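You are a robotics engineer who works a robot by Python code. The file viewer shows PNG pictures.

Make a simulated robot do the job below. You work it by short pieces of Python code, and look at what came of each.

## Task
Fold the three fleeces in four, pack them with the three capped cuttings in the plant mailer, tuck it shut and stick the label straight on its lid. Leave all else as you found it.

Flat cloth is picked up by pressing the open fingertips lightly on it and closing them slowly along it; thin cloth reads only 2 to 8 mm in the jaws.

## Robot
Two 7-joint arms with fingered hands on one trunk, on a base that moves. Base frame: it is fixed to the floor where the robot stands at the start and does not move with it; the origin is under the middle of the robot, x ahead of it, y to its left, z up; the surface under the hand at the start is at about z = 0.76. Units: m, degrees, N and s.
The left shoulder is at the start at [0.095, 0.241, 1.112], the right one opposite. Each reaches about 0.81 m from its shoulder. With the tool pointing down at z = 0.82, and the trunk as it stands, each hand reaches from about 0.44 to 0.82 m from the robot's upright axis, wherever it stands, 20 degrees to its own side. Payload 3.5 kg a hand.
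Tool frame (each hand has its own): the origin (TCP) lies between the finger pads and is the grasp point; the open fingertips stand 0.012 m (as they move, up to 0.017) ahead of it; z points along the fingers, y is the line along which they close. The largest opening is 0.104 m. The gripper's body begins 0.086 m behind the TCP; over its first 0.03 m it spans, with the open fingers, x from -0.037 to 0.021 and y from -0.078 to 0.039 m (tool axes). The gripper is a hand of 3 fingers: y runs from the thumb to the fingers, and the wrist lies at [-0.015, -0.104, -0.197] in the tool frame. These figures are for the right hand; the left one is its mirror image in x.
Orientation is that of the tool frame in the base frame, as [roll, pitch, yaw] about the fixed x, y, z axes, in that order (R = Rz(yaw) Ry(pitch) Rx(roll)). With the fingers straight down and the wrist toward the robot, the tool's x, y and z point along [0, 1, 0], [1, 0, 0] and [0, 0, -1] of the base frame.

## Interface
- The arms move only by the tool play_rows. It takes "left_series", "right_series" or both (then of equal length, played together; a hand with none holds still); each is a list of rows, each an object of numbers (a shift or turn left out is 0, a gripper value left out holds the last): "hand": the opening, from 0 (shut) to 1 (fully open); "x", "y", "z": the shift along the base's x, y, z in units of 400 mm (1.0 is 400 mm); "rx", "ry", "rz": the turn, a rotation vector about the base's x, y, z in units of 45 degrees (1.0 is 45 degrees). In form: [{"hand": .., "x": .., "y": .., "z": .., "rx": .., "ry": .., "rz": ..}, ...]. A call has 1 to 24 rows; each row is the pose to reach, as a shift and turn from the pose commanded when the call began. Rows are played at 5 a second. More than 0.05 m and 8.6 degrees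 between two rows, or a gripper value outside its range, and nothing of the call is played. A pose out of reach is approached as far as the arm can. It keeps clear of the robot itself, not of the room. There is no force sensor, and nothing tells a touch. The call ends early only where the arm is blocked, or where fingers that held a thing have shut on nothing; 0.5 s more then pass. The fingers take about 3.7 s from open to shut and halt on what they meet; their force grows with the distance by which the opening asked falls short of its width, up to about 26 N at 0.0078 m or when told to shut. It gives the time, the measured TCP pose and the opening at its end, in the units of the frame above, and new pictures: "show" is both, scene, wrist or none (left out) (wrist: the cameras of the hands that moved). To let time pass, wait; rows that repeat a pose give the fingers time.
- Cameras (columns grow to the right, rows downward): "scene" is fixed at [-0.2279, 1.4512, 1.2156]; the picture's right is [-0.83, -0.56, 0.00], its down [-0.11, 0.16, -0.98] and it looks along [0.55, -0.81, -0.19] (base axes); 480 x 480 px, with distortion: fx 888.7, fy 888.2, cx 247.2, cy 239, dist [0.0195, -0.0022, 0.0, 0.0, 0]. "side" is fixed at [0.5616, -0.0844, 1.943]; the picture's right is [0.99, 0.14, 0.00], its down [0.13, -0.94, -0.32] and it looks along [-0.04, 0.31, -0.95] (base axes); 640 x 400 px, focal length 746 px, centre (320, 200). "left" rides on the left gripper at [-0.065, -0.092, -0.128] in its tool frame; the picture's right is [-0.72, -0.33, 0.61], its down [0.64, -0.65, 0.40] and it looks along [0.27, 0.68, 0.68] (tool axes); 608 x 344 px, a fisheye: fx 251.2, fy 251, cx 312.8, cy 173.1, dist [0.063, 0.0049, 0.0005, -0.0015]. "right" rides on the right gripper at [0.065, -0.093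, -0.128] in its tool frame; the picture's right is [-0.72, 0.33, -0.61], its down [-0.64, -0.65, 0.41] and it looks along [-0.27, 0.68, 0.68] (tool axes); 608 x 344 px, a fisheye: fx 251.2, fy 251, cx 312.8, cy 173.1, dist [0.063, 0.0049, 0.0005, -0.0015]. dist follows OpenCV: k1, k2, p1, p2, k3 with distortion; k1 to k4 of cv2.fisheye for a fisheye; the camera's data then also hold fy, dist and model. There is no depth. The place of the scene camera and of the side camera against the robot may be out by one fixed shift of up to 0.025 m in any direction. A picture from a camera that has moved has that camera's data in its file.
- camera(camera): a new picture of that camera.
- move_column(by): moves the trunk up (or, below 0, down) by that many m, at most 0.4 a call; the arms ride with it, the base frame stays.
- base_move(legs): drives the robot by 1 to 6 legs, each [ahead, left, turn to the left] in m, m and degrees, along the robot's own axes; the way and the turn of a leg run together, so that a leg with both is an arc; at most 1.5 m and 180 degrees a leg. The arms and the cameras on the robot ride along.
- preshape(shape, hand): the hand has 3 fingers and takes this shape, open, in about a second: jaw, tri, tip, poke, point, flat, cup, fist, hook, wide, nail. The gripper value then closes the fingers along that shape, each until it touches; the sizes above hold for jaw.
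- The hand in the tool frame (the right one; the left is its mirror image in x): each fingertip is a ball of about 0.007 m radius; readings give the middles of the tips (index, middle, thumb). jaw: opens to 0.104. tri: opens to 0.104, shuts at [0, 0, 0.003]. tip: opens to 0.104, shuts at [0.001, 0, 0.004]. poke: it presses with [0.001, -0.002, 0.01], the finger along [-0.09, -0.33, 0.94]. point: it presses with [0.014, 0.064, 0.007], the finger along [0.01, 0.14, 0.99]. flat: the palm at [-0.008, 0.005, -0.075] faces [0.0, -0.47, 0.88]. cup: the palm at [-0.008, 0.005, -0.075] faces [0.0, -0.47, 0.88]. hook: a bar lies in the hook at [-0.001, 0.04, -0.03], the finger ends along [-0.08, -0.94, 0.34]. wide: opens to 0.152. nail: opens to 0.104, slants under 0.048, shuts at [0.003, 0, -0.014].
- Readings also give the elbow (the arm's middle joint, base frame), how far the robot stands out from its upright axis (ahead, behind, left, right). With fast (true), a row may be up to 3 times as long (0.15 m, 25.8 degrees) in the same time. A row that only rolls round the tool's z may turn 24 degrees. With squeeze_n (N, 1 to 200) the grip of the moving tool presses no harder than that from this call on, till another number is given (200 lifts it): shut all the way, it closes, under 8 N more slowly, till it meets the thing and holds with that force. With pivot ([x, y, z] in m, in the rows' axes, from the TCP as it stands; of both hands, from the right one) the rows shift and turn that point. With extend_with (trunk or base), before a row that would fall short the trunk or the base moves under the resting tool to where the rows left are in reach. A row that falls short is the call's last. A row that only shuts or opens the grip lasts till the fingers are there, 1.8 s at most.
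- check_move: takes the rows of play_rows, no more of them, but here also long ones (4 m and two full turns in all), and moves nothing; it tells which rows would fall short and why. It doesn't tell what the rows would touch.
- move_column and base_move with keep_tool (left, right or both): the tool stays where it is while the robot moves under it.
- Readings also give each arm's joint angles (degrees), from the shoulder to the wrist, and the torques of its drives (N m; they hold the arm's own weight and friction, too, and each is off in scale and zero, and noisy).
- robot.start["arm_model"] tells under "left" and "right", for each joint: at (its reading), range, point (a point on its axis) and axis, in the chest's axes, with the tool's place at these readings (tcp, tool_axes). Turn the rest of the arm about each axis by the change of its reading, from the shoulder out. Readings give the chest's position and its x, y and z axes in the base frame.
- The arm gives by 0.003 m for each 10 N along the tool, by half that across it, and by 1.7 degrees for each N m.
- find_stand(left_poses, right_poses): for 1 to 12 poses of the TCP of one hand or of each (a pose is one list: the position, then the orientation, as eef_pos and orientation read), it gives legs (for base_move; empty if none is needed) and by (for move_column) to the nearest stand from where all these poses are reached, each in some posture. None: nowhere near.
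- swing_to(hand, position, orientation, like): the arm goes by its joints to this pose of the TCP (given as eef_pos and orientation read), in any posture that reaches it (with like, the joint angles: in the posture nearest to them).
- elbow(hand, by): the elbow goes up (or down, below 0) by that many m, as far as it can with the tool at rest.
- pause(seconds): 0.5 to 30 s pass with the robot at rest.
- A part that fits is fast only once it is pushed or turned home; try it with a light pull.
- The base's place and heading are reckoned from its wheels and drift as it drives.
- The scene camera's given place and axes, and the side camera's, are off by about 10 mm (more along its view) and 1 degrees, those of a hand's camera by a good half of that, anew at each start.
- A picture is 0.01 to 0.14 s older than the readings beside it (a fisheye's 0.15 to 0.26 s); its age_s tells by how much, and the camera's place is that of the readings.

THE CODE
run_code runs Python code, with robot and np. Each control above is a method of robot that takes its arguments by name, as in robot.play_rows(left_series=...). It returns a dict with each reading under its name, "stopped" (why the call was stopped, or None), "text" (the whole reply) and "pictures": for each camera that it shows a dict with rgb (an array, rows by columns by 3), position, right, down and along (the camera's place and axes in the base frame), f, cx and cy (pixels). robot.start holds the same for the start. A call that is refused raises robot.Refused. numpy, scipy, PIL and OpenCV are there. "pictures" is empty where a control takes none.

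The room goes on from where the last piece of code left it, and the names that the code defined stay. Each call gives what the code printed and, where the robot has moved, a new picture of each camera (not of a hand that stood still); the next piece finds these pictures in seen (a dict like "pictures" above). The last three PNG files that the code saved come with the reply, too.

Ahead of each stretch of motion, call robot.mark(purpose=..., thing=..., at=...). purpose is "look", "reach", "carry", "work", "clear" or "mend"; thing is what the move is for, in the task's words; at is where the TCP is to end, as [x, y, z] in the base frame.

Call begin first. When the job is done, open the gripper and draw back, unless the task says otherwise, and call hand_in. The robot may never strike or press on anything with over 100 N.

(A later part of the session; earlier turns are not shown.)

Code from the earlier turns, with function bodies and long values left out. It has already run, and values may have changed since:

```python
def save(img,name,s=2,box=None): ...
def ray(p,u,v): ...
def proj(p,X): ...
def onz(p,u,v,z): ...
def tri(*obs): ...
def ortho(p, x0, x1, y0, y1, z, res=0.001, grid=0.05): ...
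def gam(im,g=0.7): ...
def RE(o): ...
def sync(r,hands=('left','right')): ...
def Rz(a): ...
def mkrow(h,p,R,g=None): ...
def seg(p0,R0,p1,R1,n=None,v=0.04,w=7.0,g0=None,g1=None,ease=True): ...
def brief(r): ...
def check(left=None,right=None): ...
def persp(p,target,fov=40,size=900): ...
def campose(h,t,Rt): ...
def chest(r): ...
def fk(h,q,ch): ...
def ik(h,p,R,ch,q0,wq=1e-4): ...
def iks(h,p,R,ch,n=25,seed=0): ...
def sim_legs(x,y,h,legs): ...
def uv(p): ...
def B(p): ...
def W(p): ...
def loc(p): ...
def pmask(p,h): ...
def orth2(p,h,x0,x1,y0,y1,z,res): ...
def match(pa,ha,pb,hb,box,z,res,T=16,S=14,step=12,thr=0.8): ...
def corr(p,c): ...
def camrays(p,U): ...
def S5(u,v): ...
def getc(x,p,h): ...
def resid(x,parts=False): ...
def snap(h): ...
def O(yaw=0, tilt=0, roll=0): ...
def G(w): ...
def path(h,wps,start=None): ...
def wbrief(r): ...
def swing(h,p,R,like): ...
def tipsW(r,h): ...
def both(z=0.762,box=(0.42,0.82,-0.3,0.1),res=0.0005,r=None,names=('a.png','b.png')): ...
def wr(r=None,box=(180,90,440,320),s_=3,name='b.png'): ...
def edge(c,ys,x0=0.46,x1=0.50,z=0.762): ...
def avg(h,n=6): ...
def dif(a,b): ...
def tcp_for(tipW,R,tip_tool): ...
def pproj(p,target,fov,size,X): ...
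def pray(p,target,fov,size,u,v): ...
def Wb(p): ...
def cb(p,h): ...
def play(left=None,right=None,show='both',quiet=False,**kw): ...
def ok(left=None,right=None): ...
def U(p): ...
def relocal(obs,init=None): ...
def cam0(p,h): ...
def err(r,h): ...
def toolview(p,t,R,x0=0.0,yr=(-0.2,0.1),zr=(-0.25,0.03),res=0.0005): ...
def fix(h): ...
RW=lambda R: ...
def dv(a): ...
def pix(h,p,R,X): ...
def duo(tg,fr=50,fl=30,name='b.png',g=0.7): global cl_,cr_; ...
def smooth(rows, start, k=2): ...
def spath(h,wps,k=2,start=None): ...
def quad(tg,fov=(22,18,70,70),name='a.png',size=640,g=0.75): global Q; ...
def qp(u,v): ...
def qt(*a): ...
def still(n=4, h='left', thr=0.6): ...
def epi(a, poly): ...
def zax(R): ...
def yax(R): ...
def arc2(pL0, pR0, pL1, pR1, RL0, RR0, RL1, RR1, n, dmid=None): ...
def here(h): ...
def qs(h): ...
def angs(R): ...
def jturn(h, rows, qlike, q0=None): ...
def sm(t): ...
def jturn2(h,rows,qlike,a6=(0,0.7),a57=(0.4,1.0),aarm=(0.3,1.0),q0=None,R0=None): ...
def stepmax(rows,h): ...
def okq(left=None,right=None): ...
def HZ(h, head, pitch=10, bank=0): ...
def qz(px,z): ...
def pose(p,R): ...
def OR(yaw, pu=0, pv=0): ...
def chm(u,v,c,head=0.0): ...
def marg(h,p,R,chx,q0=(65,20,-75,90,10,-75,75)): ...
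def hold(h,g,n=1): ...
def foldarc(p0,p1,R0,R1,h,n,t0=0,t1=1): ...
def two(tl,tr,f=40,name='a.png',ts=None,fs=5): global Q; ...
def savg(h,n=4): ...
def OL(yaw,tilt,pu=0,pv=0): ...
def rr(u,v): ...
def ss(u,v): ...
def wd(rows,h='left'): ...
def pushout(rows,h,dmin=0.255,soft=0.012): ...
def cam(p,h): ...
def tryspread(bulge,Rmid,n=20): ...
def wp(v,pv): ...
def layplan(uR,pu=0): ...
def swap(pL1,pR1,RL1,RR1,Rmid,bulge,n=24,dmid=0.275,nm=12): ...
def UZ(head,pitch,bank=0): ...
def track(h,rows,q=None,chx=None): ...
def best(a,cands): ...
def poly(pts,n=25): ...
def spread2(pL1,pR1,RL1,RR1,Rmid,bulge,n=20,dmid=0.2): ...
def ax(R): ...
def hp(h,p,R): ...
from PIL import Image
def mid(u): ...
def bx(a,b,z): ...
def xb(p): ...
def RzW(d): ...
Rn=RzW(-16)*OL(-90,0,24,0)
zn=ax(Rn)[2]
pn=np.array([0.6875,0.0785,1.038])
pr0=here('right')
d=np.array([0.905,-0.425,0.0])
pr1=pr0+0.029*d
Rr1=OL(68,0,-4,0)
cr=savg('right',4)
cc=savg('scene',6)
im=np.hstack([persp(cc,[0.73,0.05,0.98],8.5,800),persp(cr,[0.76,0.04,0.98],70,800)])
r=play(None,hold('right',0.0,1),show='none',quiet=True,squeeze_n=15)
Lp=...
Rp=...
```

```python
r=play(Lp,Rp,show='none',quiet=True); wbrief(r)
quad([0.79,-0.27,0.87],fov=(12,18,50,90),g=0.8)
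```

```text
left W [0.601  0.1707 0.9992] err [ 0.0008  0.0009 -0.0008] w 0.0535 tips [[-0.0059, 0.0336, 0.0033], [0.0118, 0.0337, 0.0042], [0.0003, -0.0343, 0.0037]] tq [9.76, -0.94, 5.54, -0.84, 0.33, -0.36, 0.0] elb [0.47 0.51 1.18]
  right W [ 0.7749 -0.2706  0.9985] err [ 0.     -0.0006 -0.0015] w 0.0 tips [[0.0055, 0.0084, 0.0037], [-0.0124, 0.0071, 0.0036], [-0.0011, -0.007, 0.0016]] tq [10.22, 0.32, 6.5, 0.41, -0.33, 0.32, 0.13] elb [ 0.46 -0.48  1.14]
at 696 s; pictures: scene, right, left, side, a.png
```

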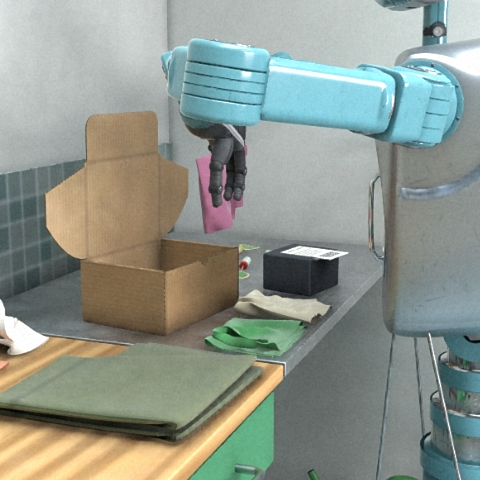

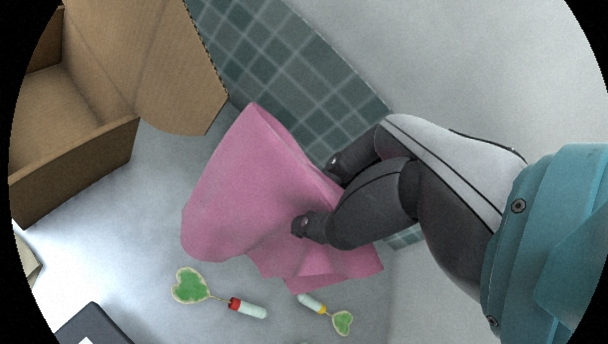

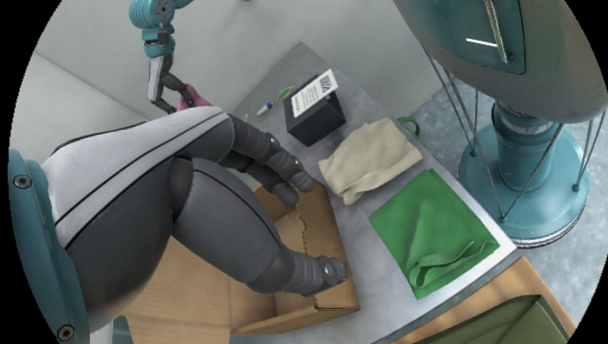

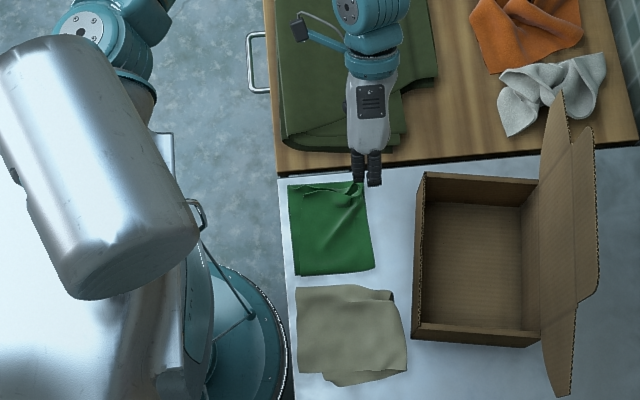

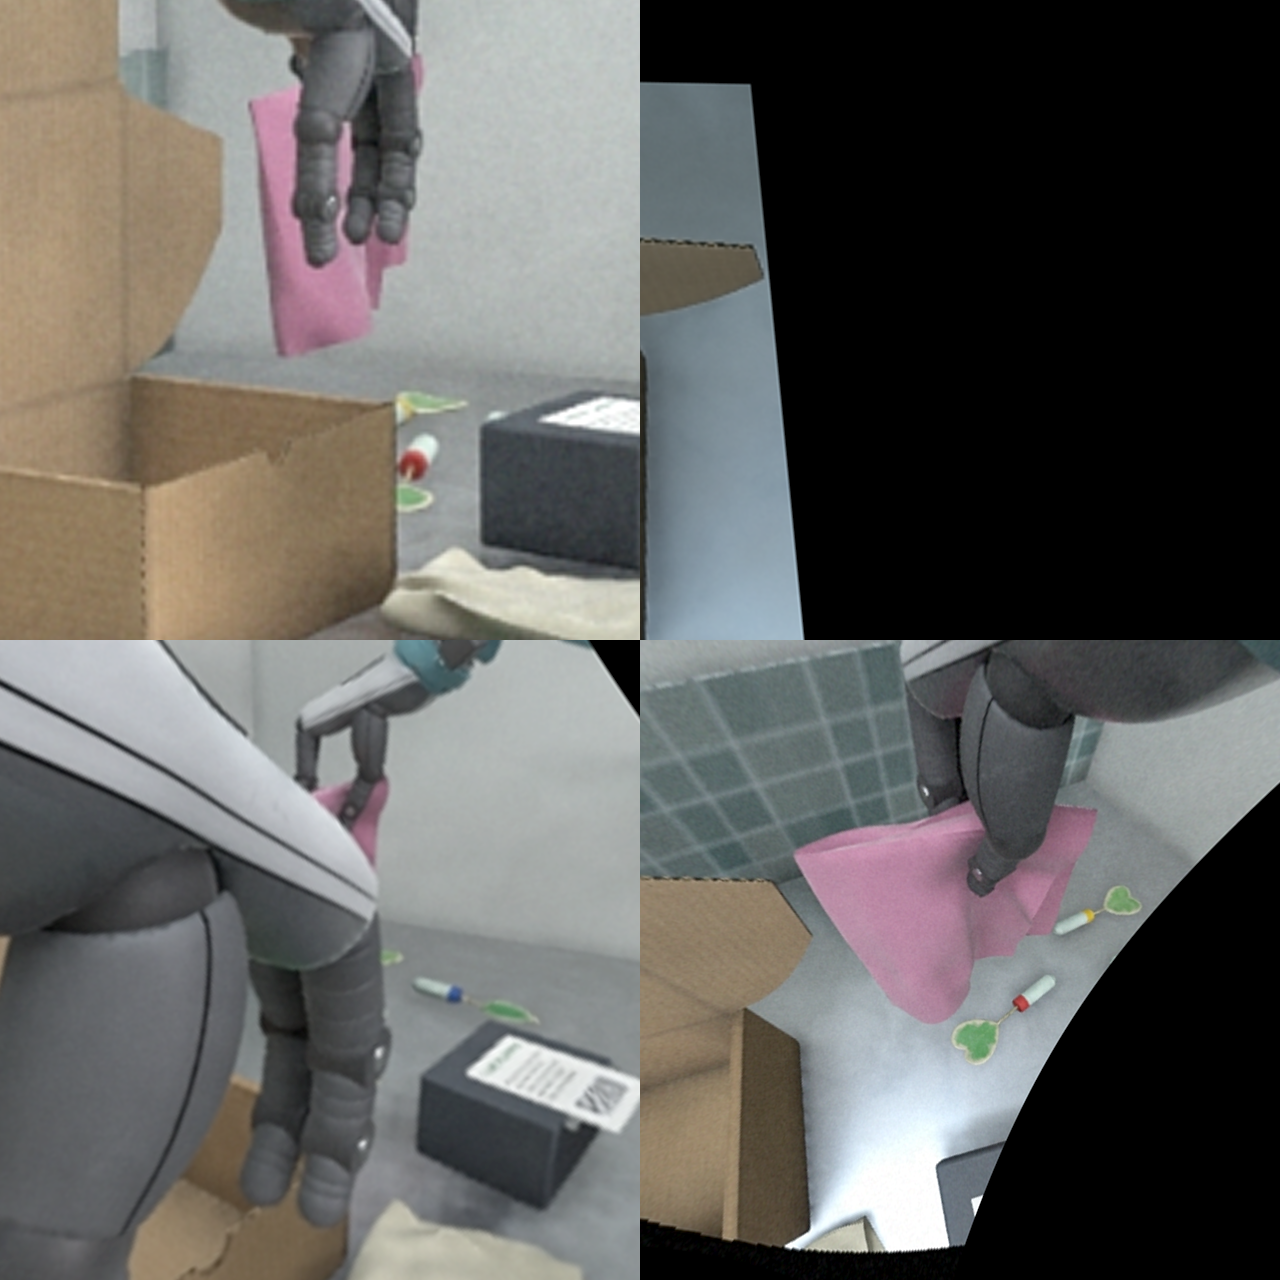

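```python
wps=[([0.805,-0.283,0.93],5,4),([0.812,-0.283,0.90],7,2),([0.85,-0.28,0.886],12,3),([0.888,-0.275,0.858],17,3),([0.92,-0.272,0.82],21,3),([0.936,-0.27,0.788],22,3)]
Rp=spath('right',[dict(p=p,R=O(-3,t),n=n) for p,t,n in wps])
Rp+=[(Rp[-1][0],Rp[-1][1],G(0.018)),(Rp[-1][0],Rp[-1][1],G(0.03))]
print(okq(None,Rp),np.round(wd(Rp,'right')[-1],2))
for x in Rp[::3]: print(np.round(W(x[0]),3),hp('right',W(x[0]),x[1])['cam'])
```

```text
(True, '') 0.52
[ 0.782 -0.273  0.982] [0.681, -0.207, 1.102]
[ 0.803 -0.282  0.931] [0.703, -0.212, 1.05]
[ 0.825 -0.282  0.896] [0.718, -0.211, 1.009]
[ 0.863 -0.278  0.876] [0.747, -0.207, 0.979]
[ 0.899 -0.274  0.845] [0.775, -0.202, 0.938]
[ 0.925 -0.271  0.809] [0.796, -0.2, 0.895]
[ 0.936 -0.27   0.788] [0.806, -0.198, 0.872]
at 696 s; pictures: scene, side
```

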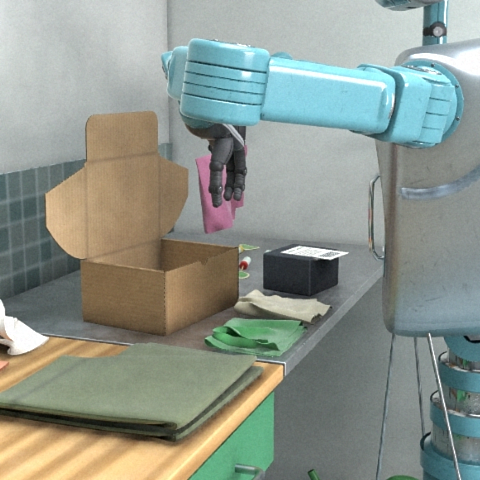

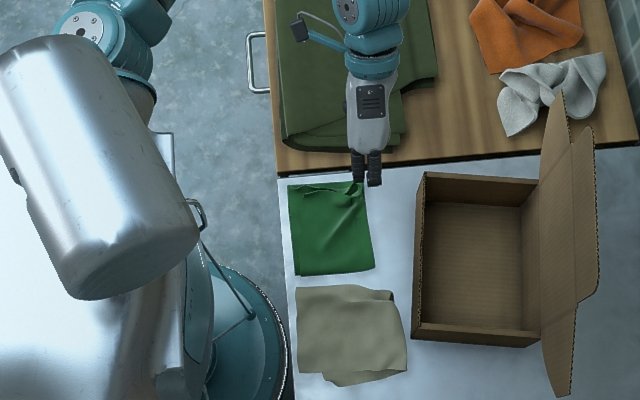

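```python
wps=[([0.805,-0.288,0.93],5,4),([0.812,-0.29,0.90],7,2),([0.85,-0.288,0.886],12,3),([0.888,-0.284,0.858],17,3),([0.92,-0.281,0.82],21,3),([0.936,-0.28,0.788],22,3)]
Rp=spath('right',[dict(p=p,R=O(-3,t),n=n) for p,t,n in wps])
Rp+=[(Rp[-1][0],Rp[-1][1],G(0.018)),(Rp[-1][0],Rp[-1][1],G(0.03))]
robot.mark(purpose='mend',thing='pink fleece',at=list(B([0.936,-0.28,0.788])))
r=play(None,Rp,show='none',quiet=True)
Rp=spath('right',[dict(p=[0.925,-0.285,0.835],R=O(-3,21),n=3),dict(p=[0.83,-0.285,0.92],R=O(0,12),n=5)])
robot.mark(purpose='clear',thing='pink fleece',at=list(B([0.83,-0.285,0.92])))
r=play(None,Rp,show='none',quiet=True); wbrief(r)
quad([0.85,-0.27,0.77],fov=(10,18,50,80),g=0.8)
cs=savg('side',4)
im=ortho(cs,0.46,0.72,-0.17,0.25,0.768,0.0004,0.05)
Image.fromarray(gam(im,0.7).astype(np.uint8)).save('b.png')
```

```text
left W [0.6012 0.1709 0.9991] err [ 0.001   0.0011 -0.0009] w 0.0535 tips [[-0.0059, 0.0336, 0.0033], [0.0118, 0.0337, 0.0042], [0.0003, -0.0343, 0.0037]] tq [10.7, -1.56, 5.43, -0.61, 0.34, -0.39, 0.08] elb [0.47 0.51 1.18]
  right W [ 0.83   -0.2848  0.9187] err [-0.      0.0002 -0.0013] w 0.0311 tips [[0.0061, 0.0214, 0.0035], [-0.0116, 0.0215, 0.0043], [0.0005, -0.0237, 0.0028]] tq [10.52, 1.4, 6.42, 0.98, -0.14, 0.34, 0.02] elb [ 0.46 -0.47  1.11]
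at 703 s; pictures: scene, right, side, a.png, b.png
```

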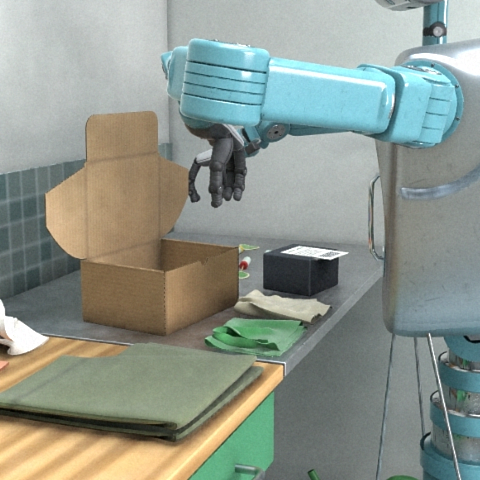

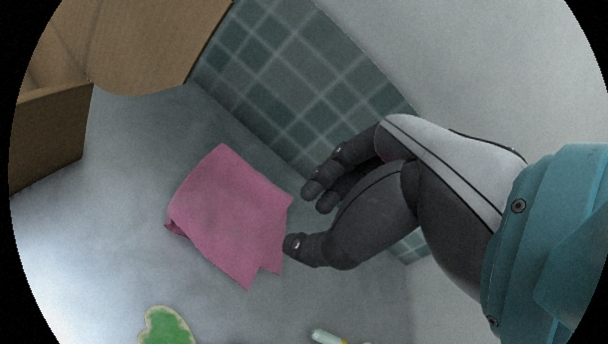

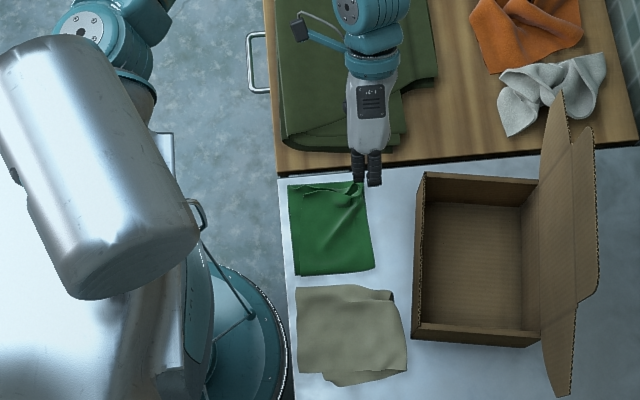

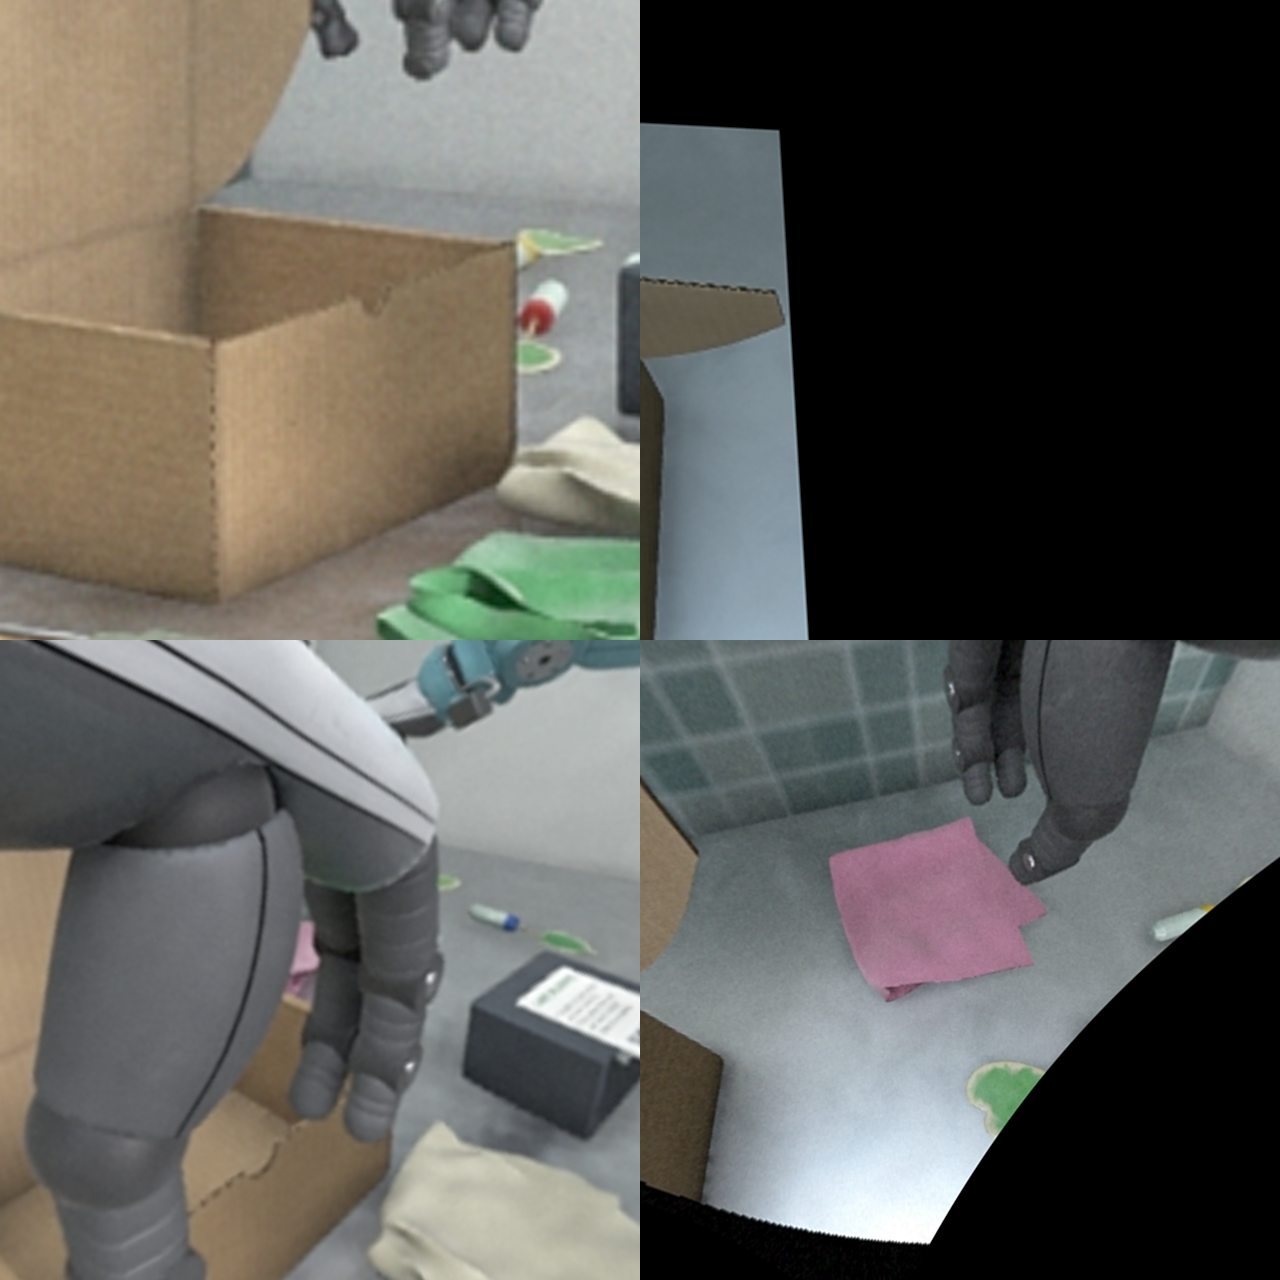

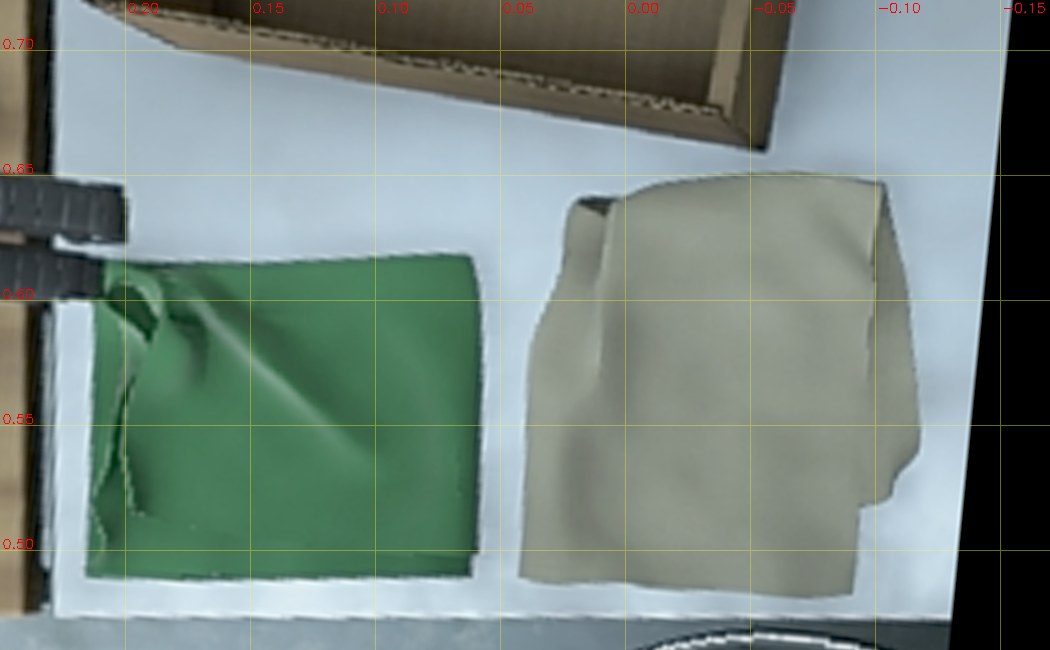

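```python
RL=O(-90,1); RR=O(90,1); g50=G(0.05)
pl=[0.594,0.102,0.7735]; pr=[0.512,0.102,0.7735]
Rp=spath('right',[dict(p=[0.73,-0.18,0.965],R=O(22,6),n=5,g0=G(0.03),g1=g50),dict(p=[0.60,-0.03,0.93],R=O(60,2),n=6),dict(p=[0.522,0.07,0.845],R=O(86,1),n=6),dict(p=[pr[0],pr[1],0.795],R=RR,n=3),dict(p=pr,R=RR,n=4)])
Lp=spath('left',[dict(p=[0.605,0.16,0.95],R=O(-90,0),n=5,g0=G(0.055),g1=g50),dict(p=[0.60,0.125,0.86],R=RL,n=6),dict(p=[0.596,0.104,0.81],R=RL,n=6),dict(p=[pl[0],pl[1],0.793],R=RL,n=3),dict(p=pl,R=RL,n=4)])
print(okq(Lp,Rp),stepmax(Rp,'right'),np.round(wd(Rp,'right'),2),np.round(wd(Lp,'left'),2))
for x,y in list(zip(Lp,Rp))[8::2]: print(np.round(W(x[0]),3),np.round(W(y[0]),3),hp('right',W(y[0]),y[1])['pipM'],hp('left',W(x[0]),x[1])['pipI'])
```

```text
(True, '') (6.4, np.float64(0.034)) [0.38 0.36 0.35 0.33 0.32 0.31 0.3  0.28 0.28 0.27 0.27 0.27 0.28 0.28
 0.29 0.3  0.31 0.32 0.33 0.34 0.35 0.35 0.36 0.36] [0.32 0.32 0.32 0.32 0.32 0.32 0.32 0.32 0.33 0.33 0.33 0.33 0.34 0.34
 0.34 0.34 0.35 0.35 0.35 0.36 0.36 0.36 0.36 0.36]
[0.602 0.137 0.89 ] [ 0.643 -0.08   0.942] [0.694, -0.061, 0.975] [0.582, 0.087, 0.921]
[0.6   0.126 0.862] [ 0.603 -0.033  0.927] [0.65, -0.004, 0.959] [0.58, 0.076, 0.893]
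[0.599 0.118 0.843] [0.574 0.003 0.902] [0.615, 0.04, 0.933] [0.579, 0.069, 0.874]
[0.597 0.111 0.827] [0.548 0.037 0.873] [0.583, 0.079, 0.905] [0.577, 0.062, 0.858]
[0.596 0.105 0.811] [0.526 0.068 0.844] [0.555, 0.115, 0.875] [0.576, 0.056, 0.842]
[0.595 0.103 0.799] [0.516 0.091 0.812] [0.542, 0.14, 0.843] [0.575, 0.053, 0.83]
[0.594 0.102 0.788] [0.512 0.101 0.79 ] [0.537, 0.151, 0.821] [0.574, 0.053, 0.819]
[0.594 0.102 0.778] [0.512 0.102 0.779] [0.537, 0.151, 0.81] [0.574, 0.053, 0.809]
at 703 s; pictures: scene, side
```

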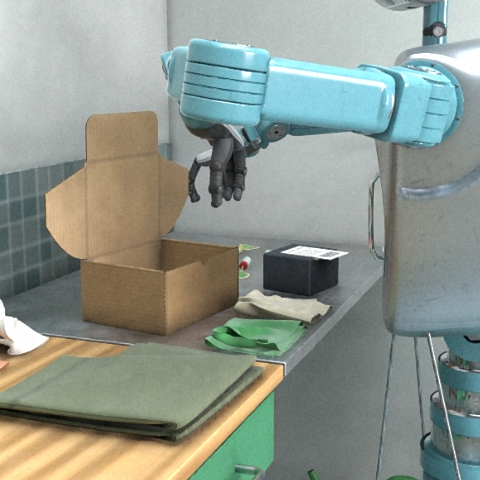

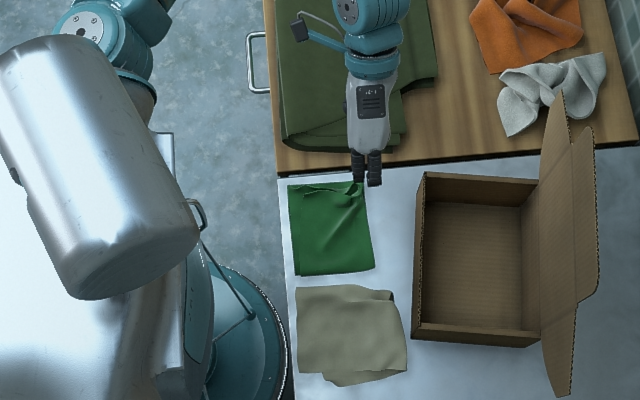

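```python
def hs(h,p,R,op=0.05):
    s=1 if h=='right' else -1; o=op/2
    S=[([0.006,0.007+o,0.004],0.008),([-0.011,0.007+o,0.004],0.008),([0,-0.008-o,0.003],0.009),
       ([0.012,0.028+o*0.7,-0.012],0.010),([-0.017,0.028+o*0.7,-0.012],0.010),([0.013,0.038+o*0.55,-0.032],0.011),([-0.018,0.038+o*0.55,-0.032],0.011),
       ([0.010,0.036+o*0.3,-0.058],0.011),([-0.016,0.036+o*0.3,-0.058],0.011),([0.007,0.030,-0.082],0.013),([-0.02,0.030,-0.082],0.013),
       ([0,-0.025-o*0.8,-0.018],0.011),([0,-0.036-o*0.5,-0.04],0.014),([0,-0.036-o*0.2,-0.07],0.018),
       ([-0.007,0.0,-0.105],0.028),([-0.008,-0.04,-0.115],0.03),([-0.011,-0.066,-0.145],0.038),([-0.015,-0.104,-0.197],0.05),([0.065,-0.092,-0.128],0.024),([0.035,-0.085,-0.145],0.012)]
    A=ax(R); P=np.array([[v[0]*s,v[1],v[2]] for v,_ in S])@A+np.array(p)
    return P,np.array([q for _,q in S])
def hh(Lp,Rp,opl=0.05,opr=0.05):
    out=[]
    for x,y in zip(Lp,Rp):
        P,a=hs('left',W(x[0]),x[1],opl); Q_,b=hs('right',W(y[0]),y[1],opr)
        out.append((np.linalg.norm(P[:,None]-Q_[None],axis=2)-a[:,None]-b[None]).min())
    return np.round(out,3)
def hbox(h,rows,op=0.03,lid=True):
    out=[]
    for x in rows:
        P,rad=hs(h,W(x[0]),x[1],op); Pb=np.array([xb(q) for q in P]); m=9
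        boxes=[([0,-0.118,0.76],[0.004,0.118,0.87]),([0,-0.118,0.76],[0.172,-0.106,0.87]),([0,0.106,0.76],[0.172,0.118,0.87]),([0.168,-0.118,0.76],[0.173,0.118,0.87])]
        if lid: boxes+=[([0.166,-0.108,0.87],[0.178,0.108,1.115]),([0.166,-0.2,0.87],[0.178,0.2,1.04])]
        for lo,hi in boxes:
            d=np.linalg.norm(np.maximum(np.maximum(np.array(lo)-Pb,Pb-np.array(hi)),0),axis=1)-rad; m=min(m,d.min())
        out.append(m)
    return np.round(out,3)
Rp=spath('right',[dict(p=[0.72,-0.18,0.965],R=O(22,6),n=5,g0=G(0.03),g1=g50),dict(p=[0.585,-0.04,0.915],R=O(62,2),n=6),dict(p=[0.515,0.06,0.835],R=O(87,1),n=5),dict(p=[pr[0],pr[1],0.795],R=RR,n=4),dict(p=pr,R=RR,n=4)])
Lp=spath('left',[dict(p=[0.61,0.185,0.97],R=O(-90,0),n=5,g0=G(0.055),g1=g50),dict(p=[0.615,0.185,0.90],R=RL,n=6),dict(p=[0.61,0.15,0.84],R=RL,n=5),dict(p=[pl[0]+0.002,pl[1]+0.002,0.797],R=RL,n=4),dict(p=pl,R=RL,n=4)])
print(okq(Lp,Rp),hh(Lp,Rp),hbox('right',Rp,0.05),hbox('left',Lp,0.05),np.round(wd(Rp,'right'),2))
```

```text
(True, '') [0.301 0.289 0.279 0.273 0.267 0.254 0.219 0.185 0.154 0.127 0.101 0.076
 0.056 0.033 0.025 0.033 0.038 0.037 0.035 0.03  0.028 0.027 0.027 0.026] [0.076 0.047 0.025 0.019 0.032 0.053 0.081 0.066 0.054 0.05  0.059 0.07
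 0.084 0.101 0.12  0.135 0.138 0.135 0.132 0.129 0.127 0.125 0.123 0.121] [0.137 0.132 0.126 0.12  0.113 0.105 0.096 0.088 0.08  0.074 0.066 0.06
 0.056 0.053 0.051 0.05  0.051 0.052 0.053 0.054 0.055 0.056 0.056 0.056] [0.38 0.36 0.34 0.32 0.31 0.3  0.28 0.27 0.27 0.26 0.26 0.26 0.27 0.28
 0.29 0.3  0.31 0.32 0.34 0.34 0.35 0.35 0.36 0.36]
at 703 s; pictures: scene, side
```

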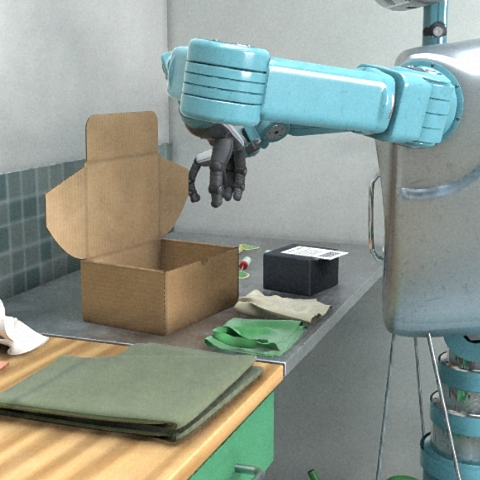

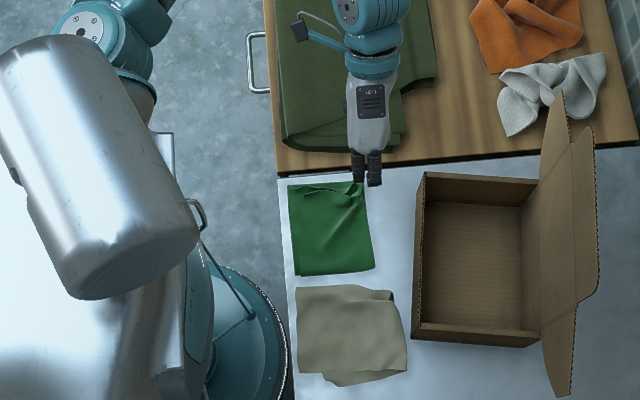

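```python
robot.mark(purpose='reach',thing='green fleece',at=list(B(pr)))
r=play(Lp,Rp,show='none',quiet=True); wbrief(r); print(tipsW(r,'left'),tipsW(r,'right'))
quad([0.553,0.11,0.77],fov=(10,13,70,70),g=0.8)
```

```text
left W [0.5953 0.1017 0.775 ] err [ 0.0013 -0.      0.0015] w 0.0497 tips [[-0.0063, 0.031, 0.0041], [0.0111, 0.031, 0.0045], [-0.0002, -0.0337, 0.0037]] tq [9.69, 0.6, 3.14, 1.85, 0.03, 0.04, 0.07] elb [0.52 0.45 1.08]
  right W [0.5114 0.103  0.7767] err [-0.0008  0.0009  0.0032] w 0.0499 tips [[0.0055, 0.0315, 0.0037], [-0.011, 0.0321, 0.0038], [-0.0009, -0.0323, 0.0026]] tq [7.34, -1.08, 2.79, 1.68, 0.24, -0.36, -0.02] elb [ 0.57 -0.28  1.02]
[[0.589  0.0706 0.7717]
 [0.6064 0.0706 0.7713]
 [0.595  0.1353 0.7705]] [[0.5061 0.1346 0.7733]
 [0.5226 0.1351 0.7733]
 [0.5121 0.0708 0.7738]]
at 708 s; pictures: scene, right, left, side, a.png
```

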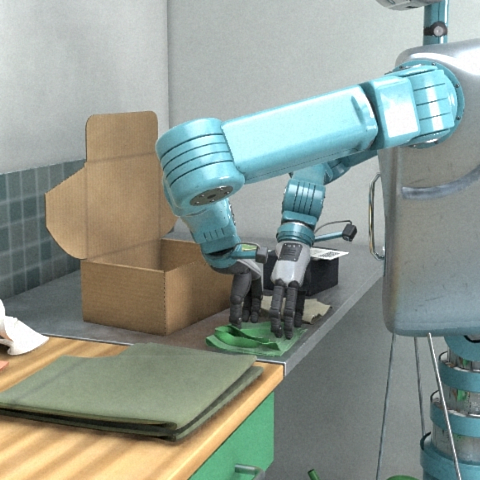

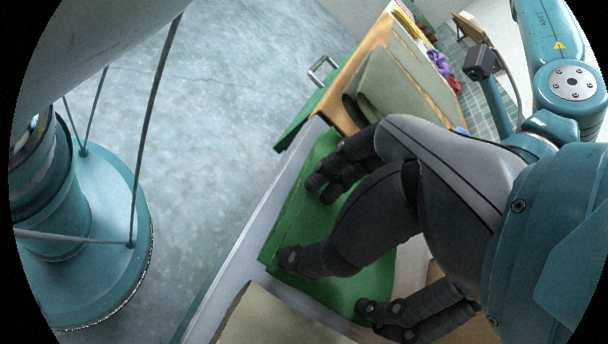

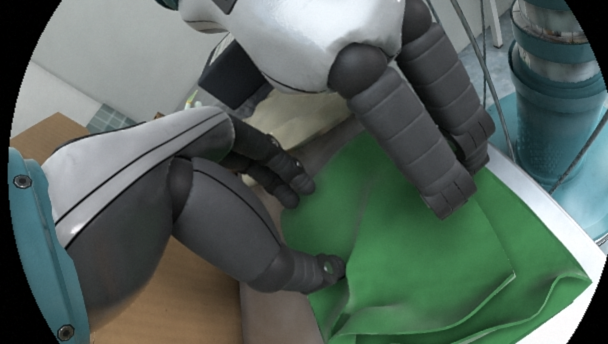

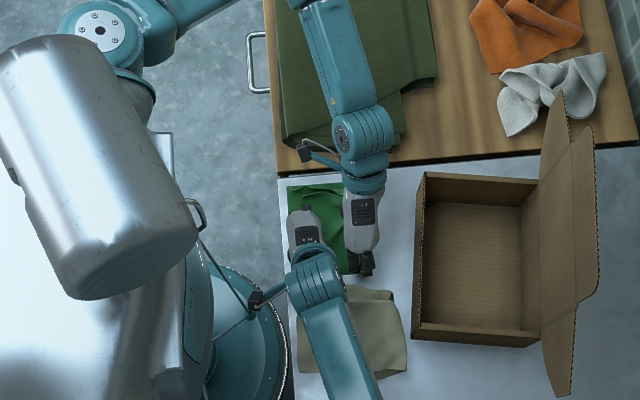

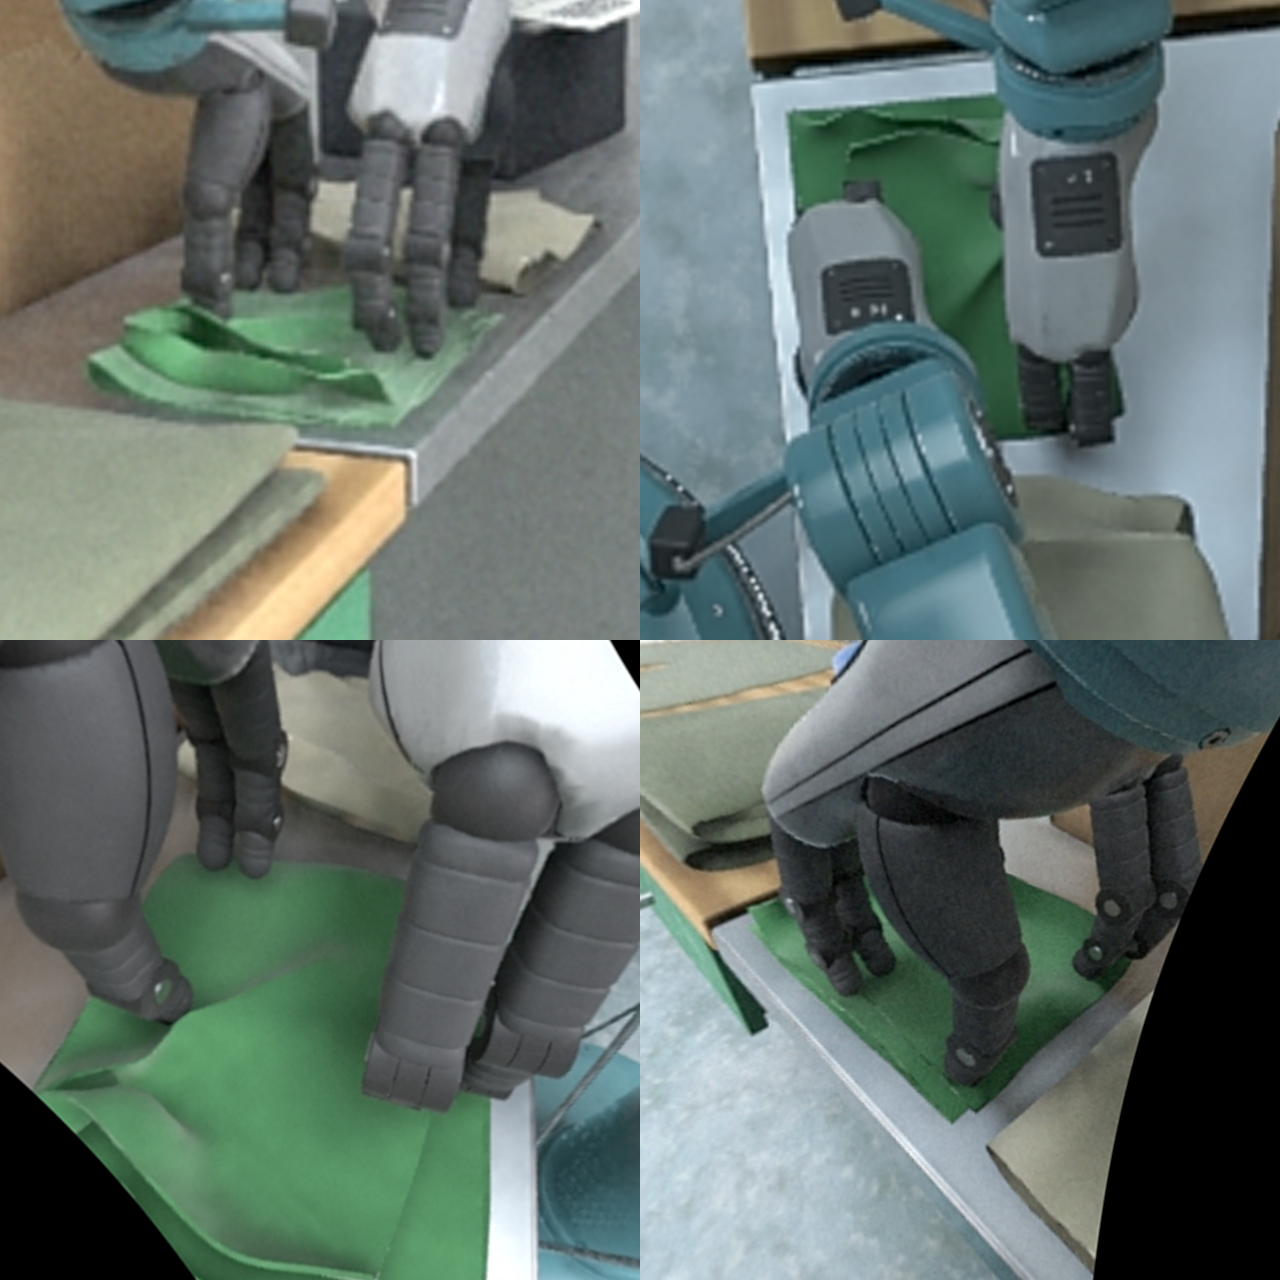

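```python
pl2=[0.594,0.102,0.7738]; pr2=[0.512,0.102,0.7752]
Lp=path('left',[dict(p=pl2,R=RL,n=1,g0=g50,g1=g50),dict(p=pl2,R=RL,n=10,g0=g50,g1=G(0.018)),dict(p=[0.594,0.102,0.7745],R=RL,n=3,g0=0.0,g1=0.0)])
Rp=path('right',[dict(p=pr2,R=RR,n=1,g0=g50,g1=g50),dict(p=pr2,R=RR,n=10,g0=g50,g1=G(0.018)),dict(p=[0.512,0.102,0.7757],R=RR,n=3,g0=0.0,g1=0.0)])
robot.mark(purpose='work',thing='green fleece',at=list(B(pr2)))
r=play(Lp,Rp,show='none',quiet=True,squeeze_n=15); wbrief(r)
quad([0.553,0.11,0.77],fov=(10,13,70,70),g=0.8)
```

```text
left W [0.5946 0.102  0.7754] err [0.0006 0.0002 0.0009] w 0.0127 tips [[-0.0056, 0.0134, 0.0031], [0.0105, 0.0138, 0.0027], [-0.0004, -0.0079, 0.0003]] tq [10.79, 1.06, 4.05, 0.81, -0.17, -0.15, -0.04] elb [0.53 0.45 1.08]
  right W [0.5121 0.1022 0.7759] err [0.0001 0.0002 0.0002] w 0.0133 tips [[0.0066, 0.0117, 0.0027], [-0.0115, 0.0143, 0.0032], [0.0014, -0.0071, 0.0015]] tq [8.45, -0.94, 4.35, 2.4, 0.28, 0.1, 0.06] elb [ 0.57 -0.28  1.02]
at 713 s; pictures: scene, right, left, side, a.png
```

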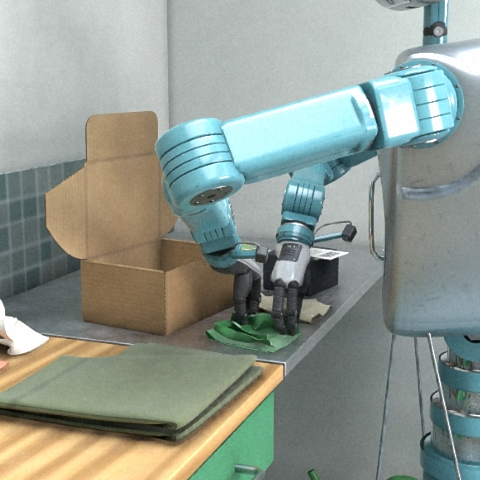

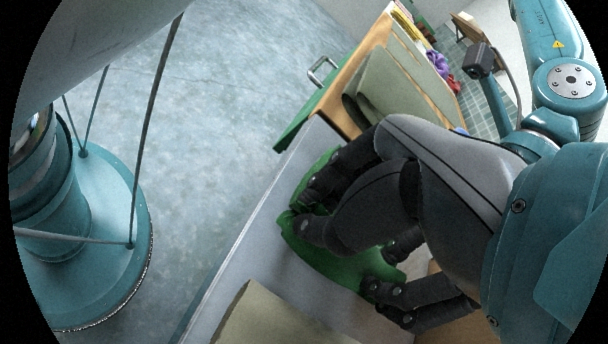

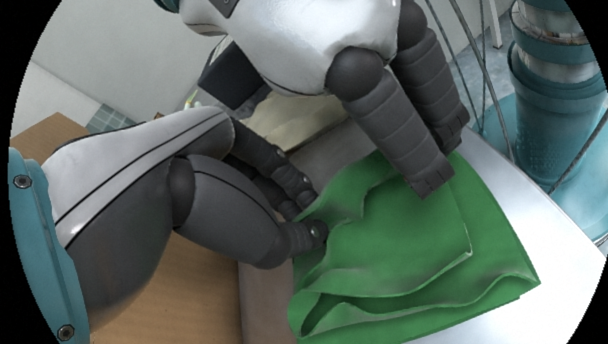

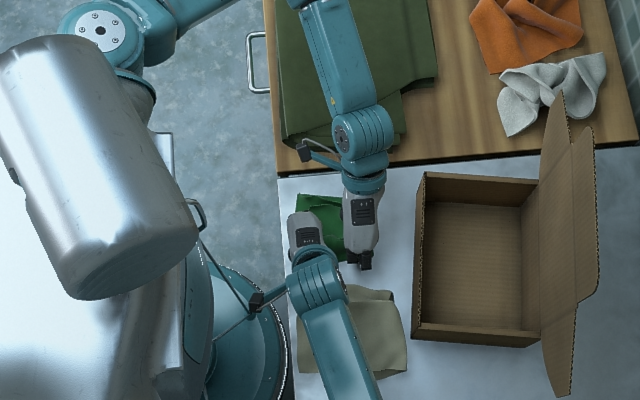

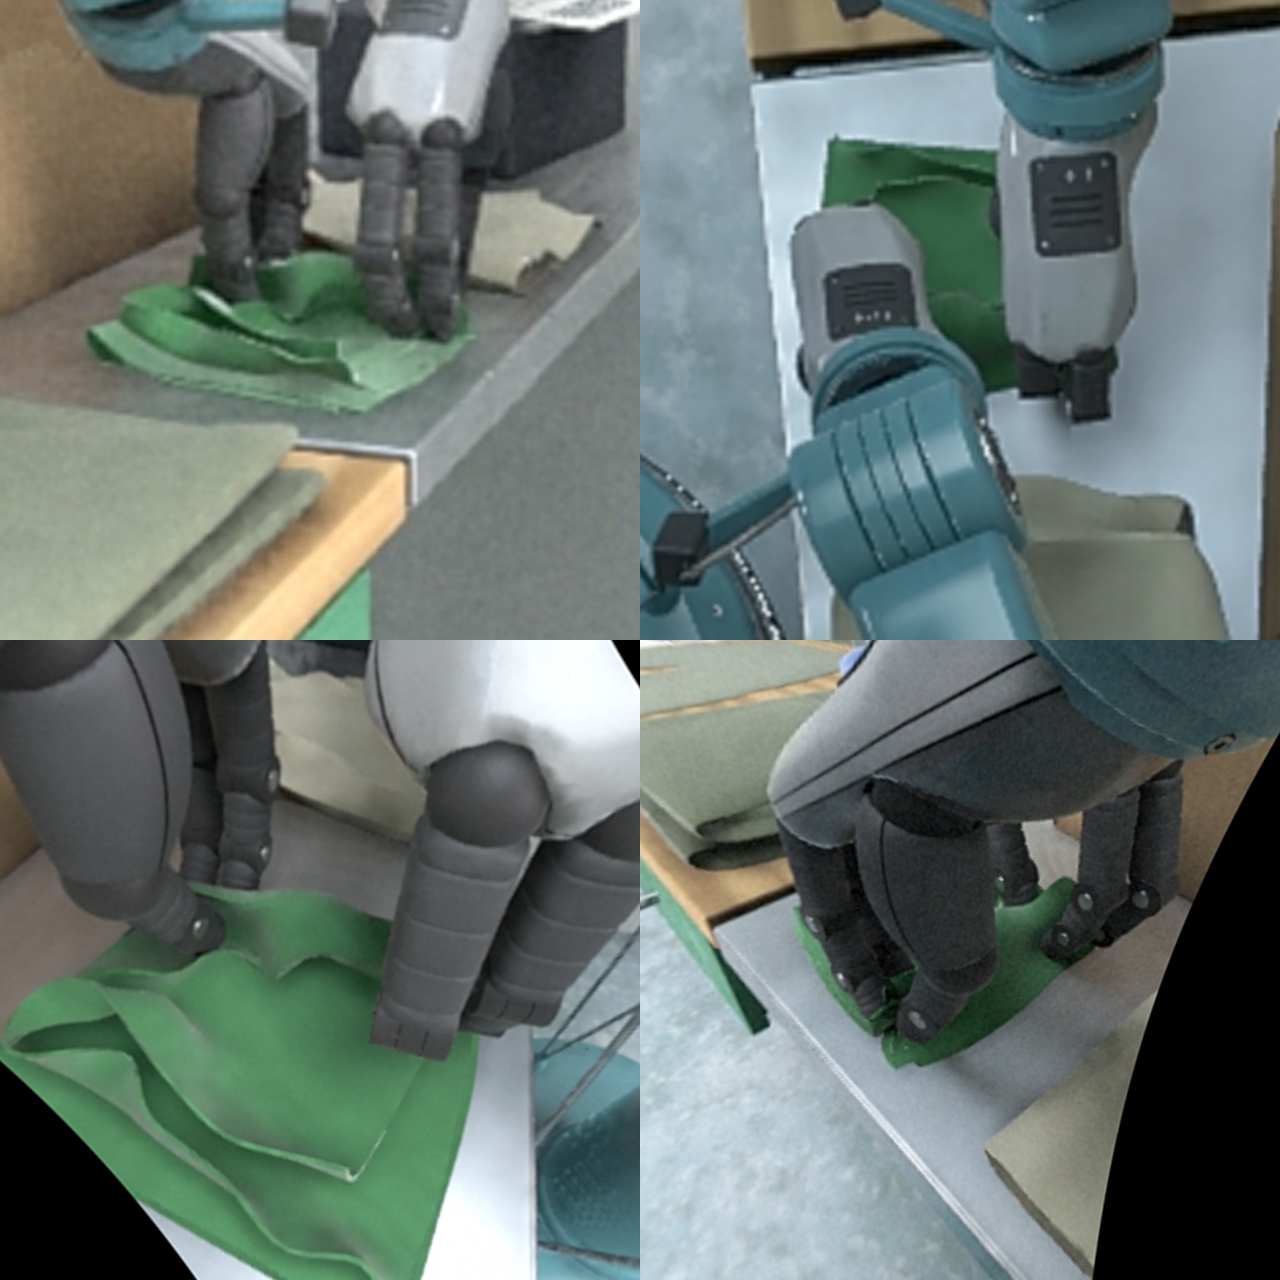

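```python
def tand(wps,half=0.041,tl=0,tr=0,far='left',k=2,gs=None):
    Lw=[];Rw=[]
    for w in wps:
        c,yaw,n=w[:3]; t=np.radians(yaw); d=np.array([np.cos(t),np.sin(t),0])*half*(1 if far=='left' else -1)
        a=dict(p=list(np.array(c)+d),R=O(-90+yaw,tl),n=n); b=dict(p=list(np.array(c)-d),R=O(90+yaw,tr),n=n)
        if len(w)>3: a.update(g0=w[3],g1=w[4]); b.update(g0=w[3],g1=w[4])
        Lw.append(a);Rw.append(b)
    return spath('left',Lw,k),spath('right',Rw,k)
Lp,Rp=tand([([0.555,0.108,0.805],0,4),([0.562,0.125,0.88],-1,4),([0.60,0.125,0.975],-4,5),([0.69,0.115,1.0],-8,4),(bx(0.080,0.055,0.99),-10,5)],tl=1,tr=1)
print(okq(Lp,Rp),hh(Lp,Rp,0.01,0.01).min(),hbox('left',Lp,0.01).min(),np.round(wd(Lp,'left'),2),np.round(wd(Rp,'right'),2))
robot.mark(purpose='carry',thing='green fleece',at=list(Rp[-1][0]))
r=play(Lp,Rp,show='none',quiet=True); wbrief(r)
quad(bx(0.08,0.055,0.94),fov=(11,15,70,70),g=0.8)
```

```text
(True, '') 0.026 0.004 [0.36 0.36 0.35 0.35 0.34 0.34 0.34 0.34 0.34 0.34 0.35 0.36 0.37 0.4
 0.42 0.44 0.46 0.48 0.5  0.52 0.54 0.55] [0.36 0.35 0.35 0.35 0.34 0.34 0.34 0.34 0.34 0.34 0.35 0.35 0.36 0.37
 0.39 0.4  0.42 0.43 0.44 0.46 0.47 0.48]
  left W [0.8122 0.0956 0.9891] err [ 0.0009  0.0001 -0.0009] w 0.0109 tips [[-0.0059, 0.0116, 0.0026], [0.0116, 0.0128, 0.0029], [-0.0014, -0.0068, 0.0024]] tq [18.11, 0.25, 4.31, 0.24, 0.52, -0.2, 0.08] elb [0.59 0.32 1.17]
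  right W [0.7308 0.11   0.9889] err [ 0.0003  0.0002 -0.0011] w 0.0128 tips [[0.0066, 0.0117, 0.0027], [-0.0115, 0.0134, 0.0034], [0.0005, -0.0072, 0.0017]] tq [13.56, -0.66, 6.39, 1.04, 0.18, 0.62, 0.09] elb [ 0.6  -0.25  1.13]
at 719 s; pictures: scene, right, left, side, a.png
```

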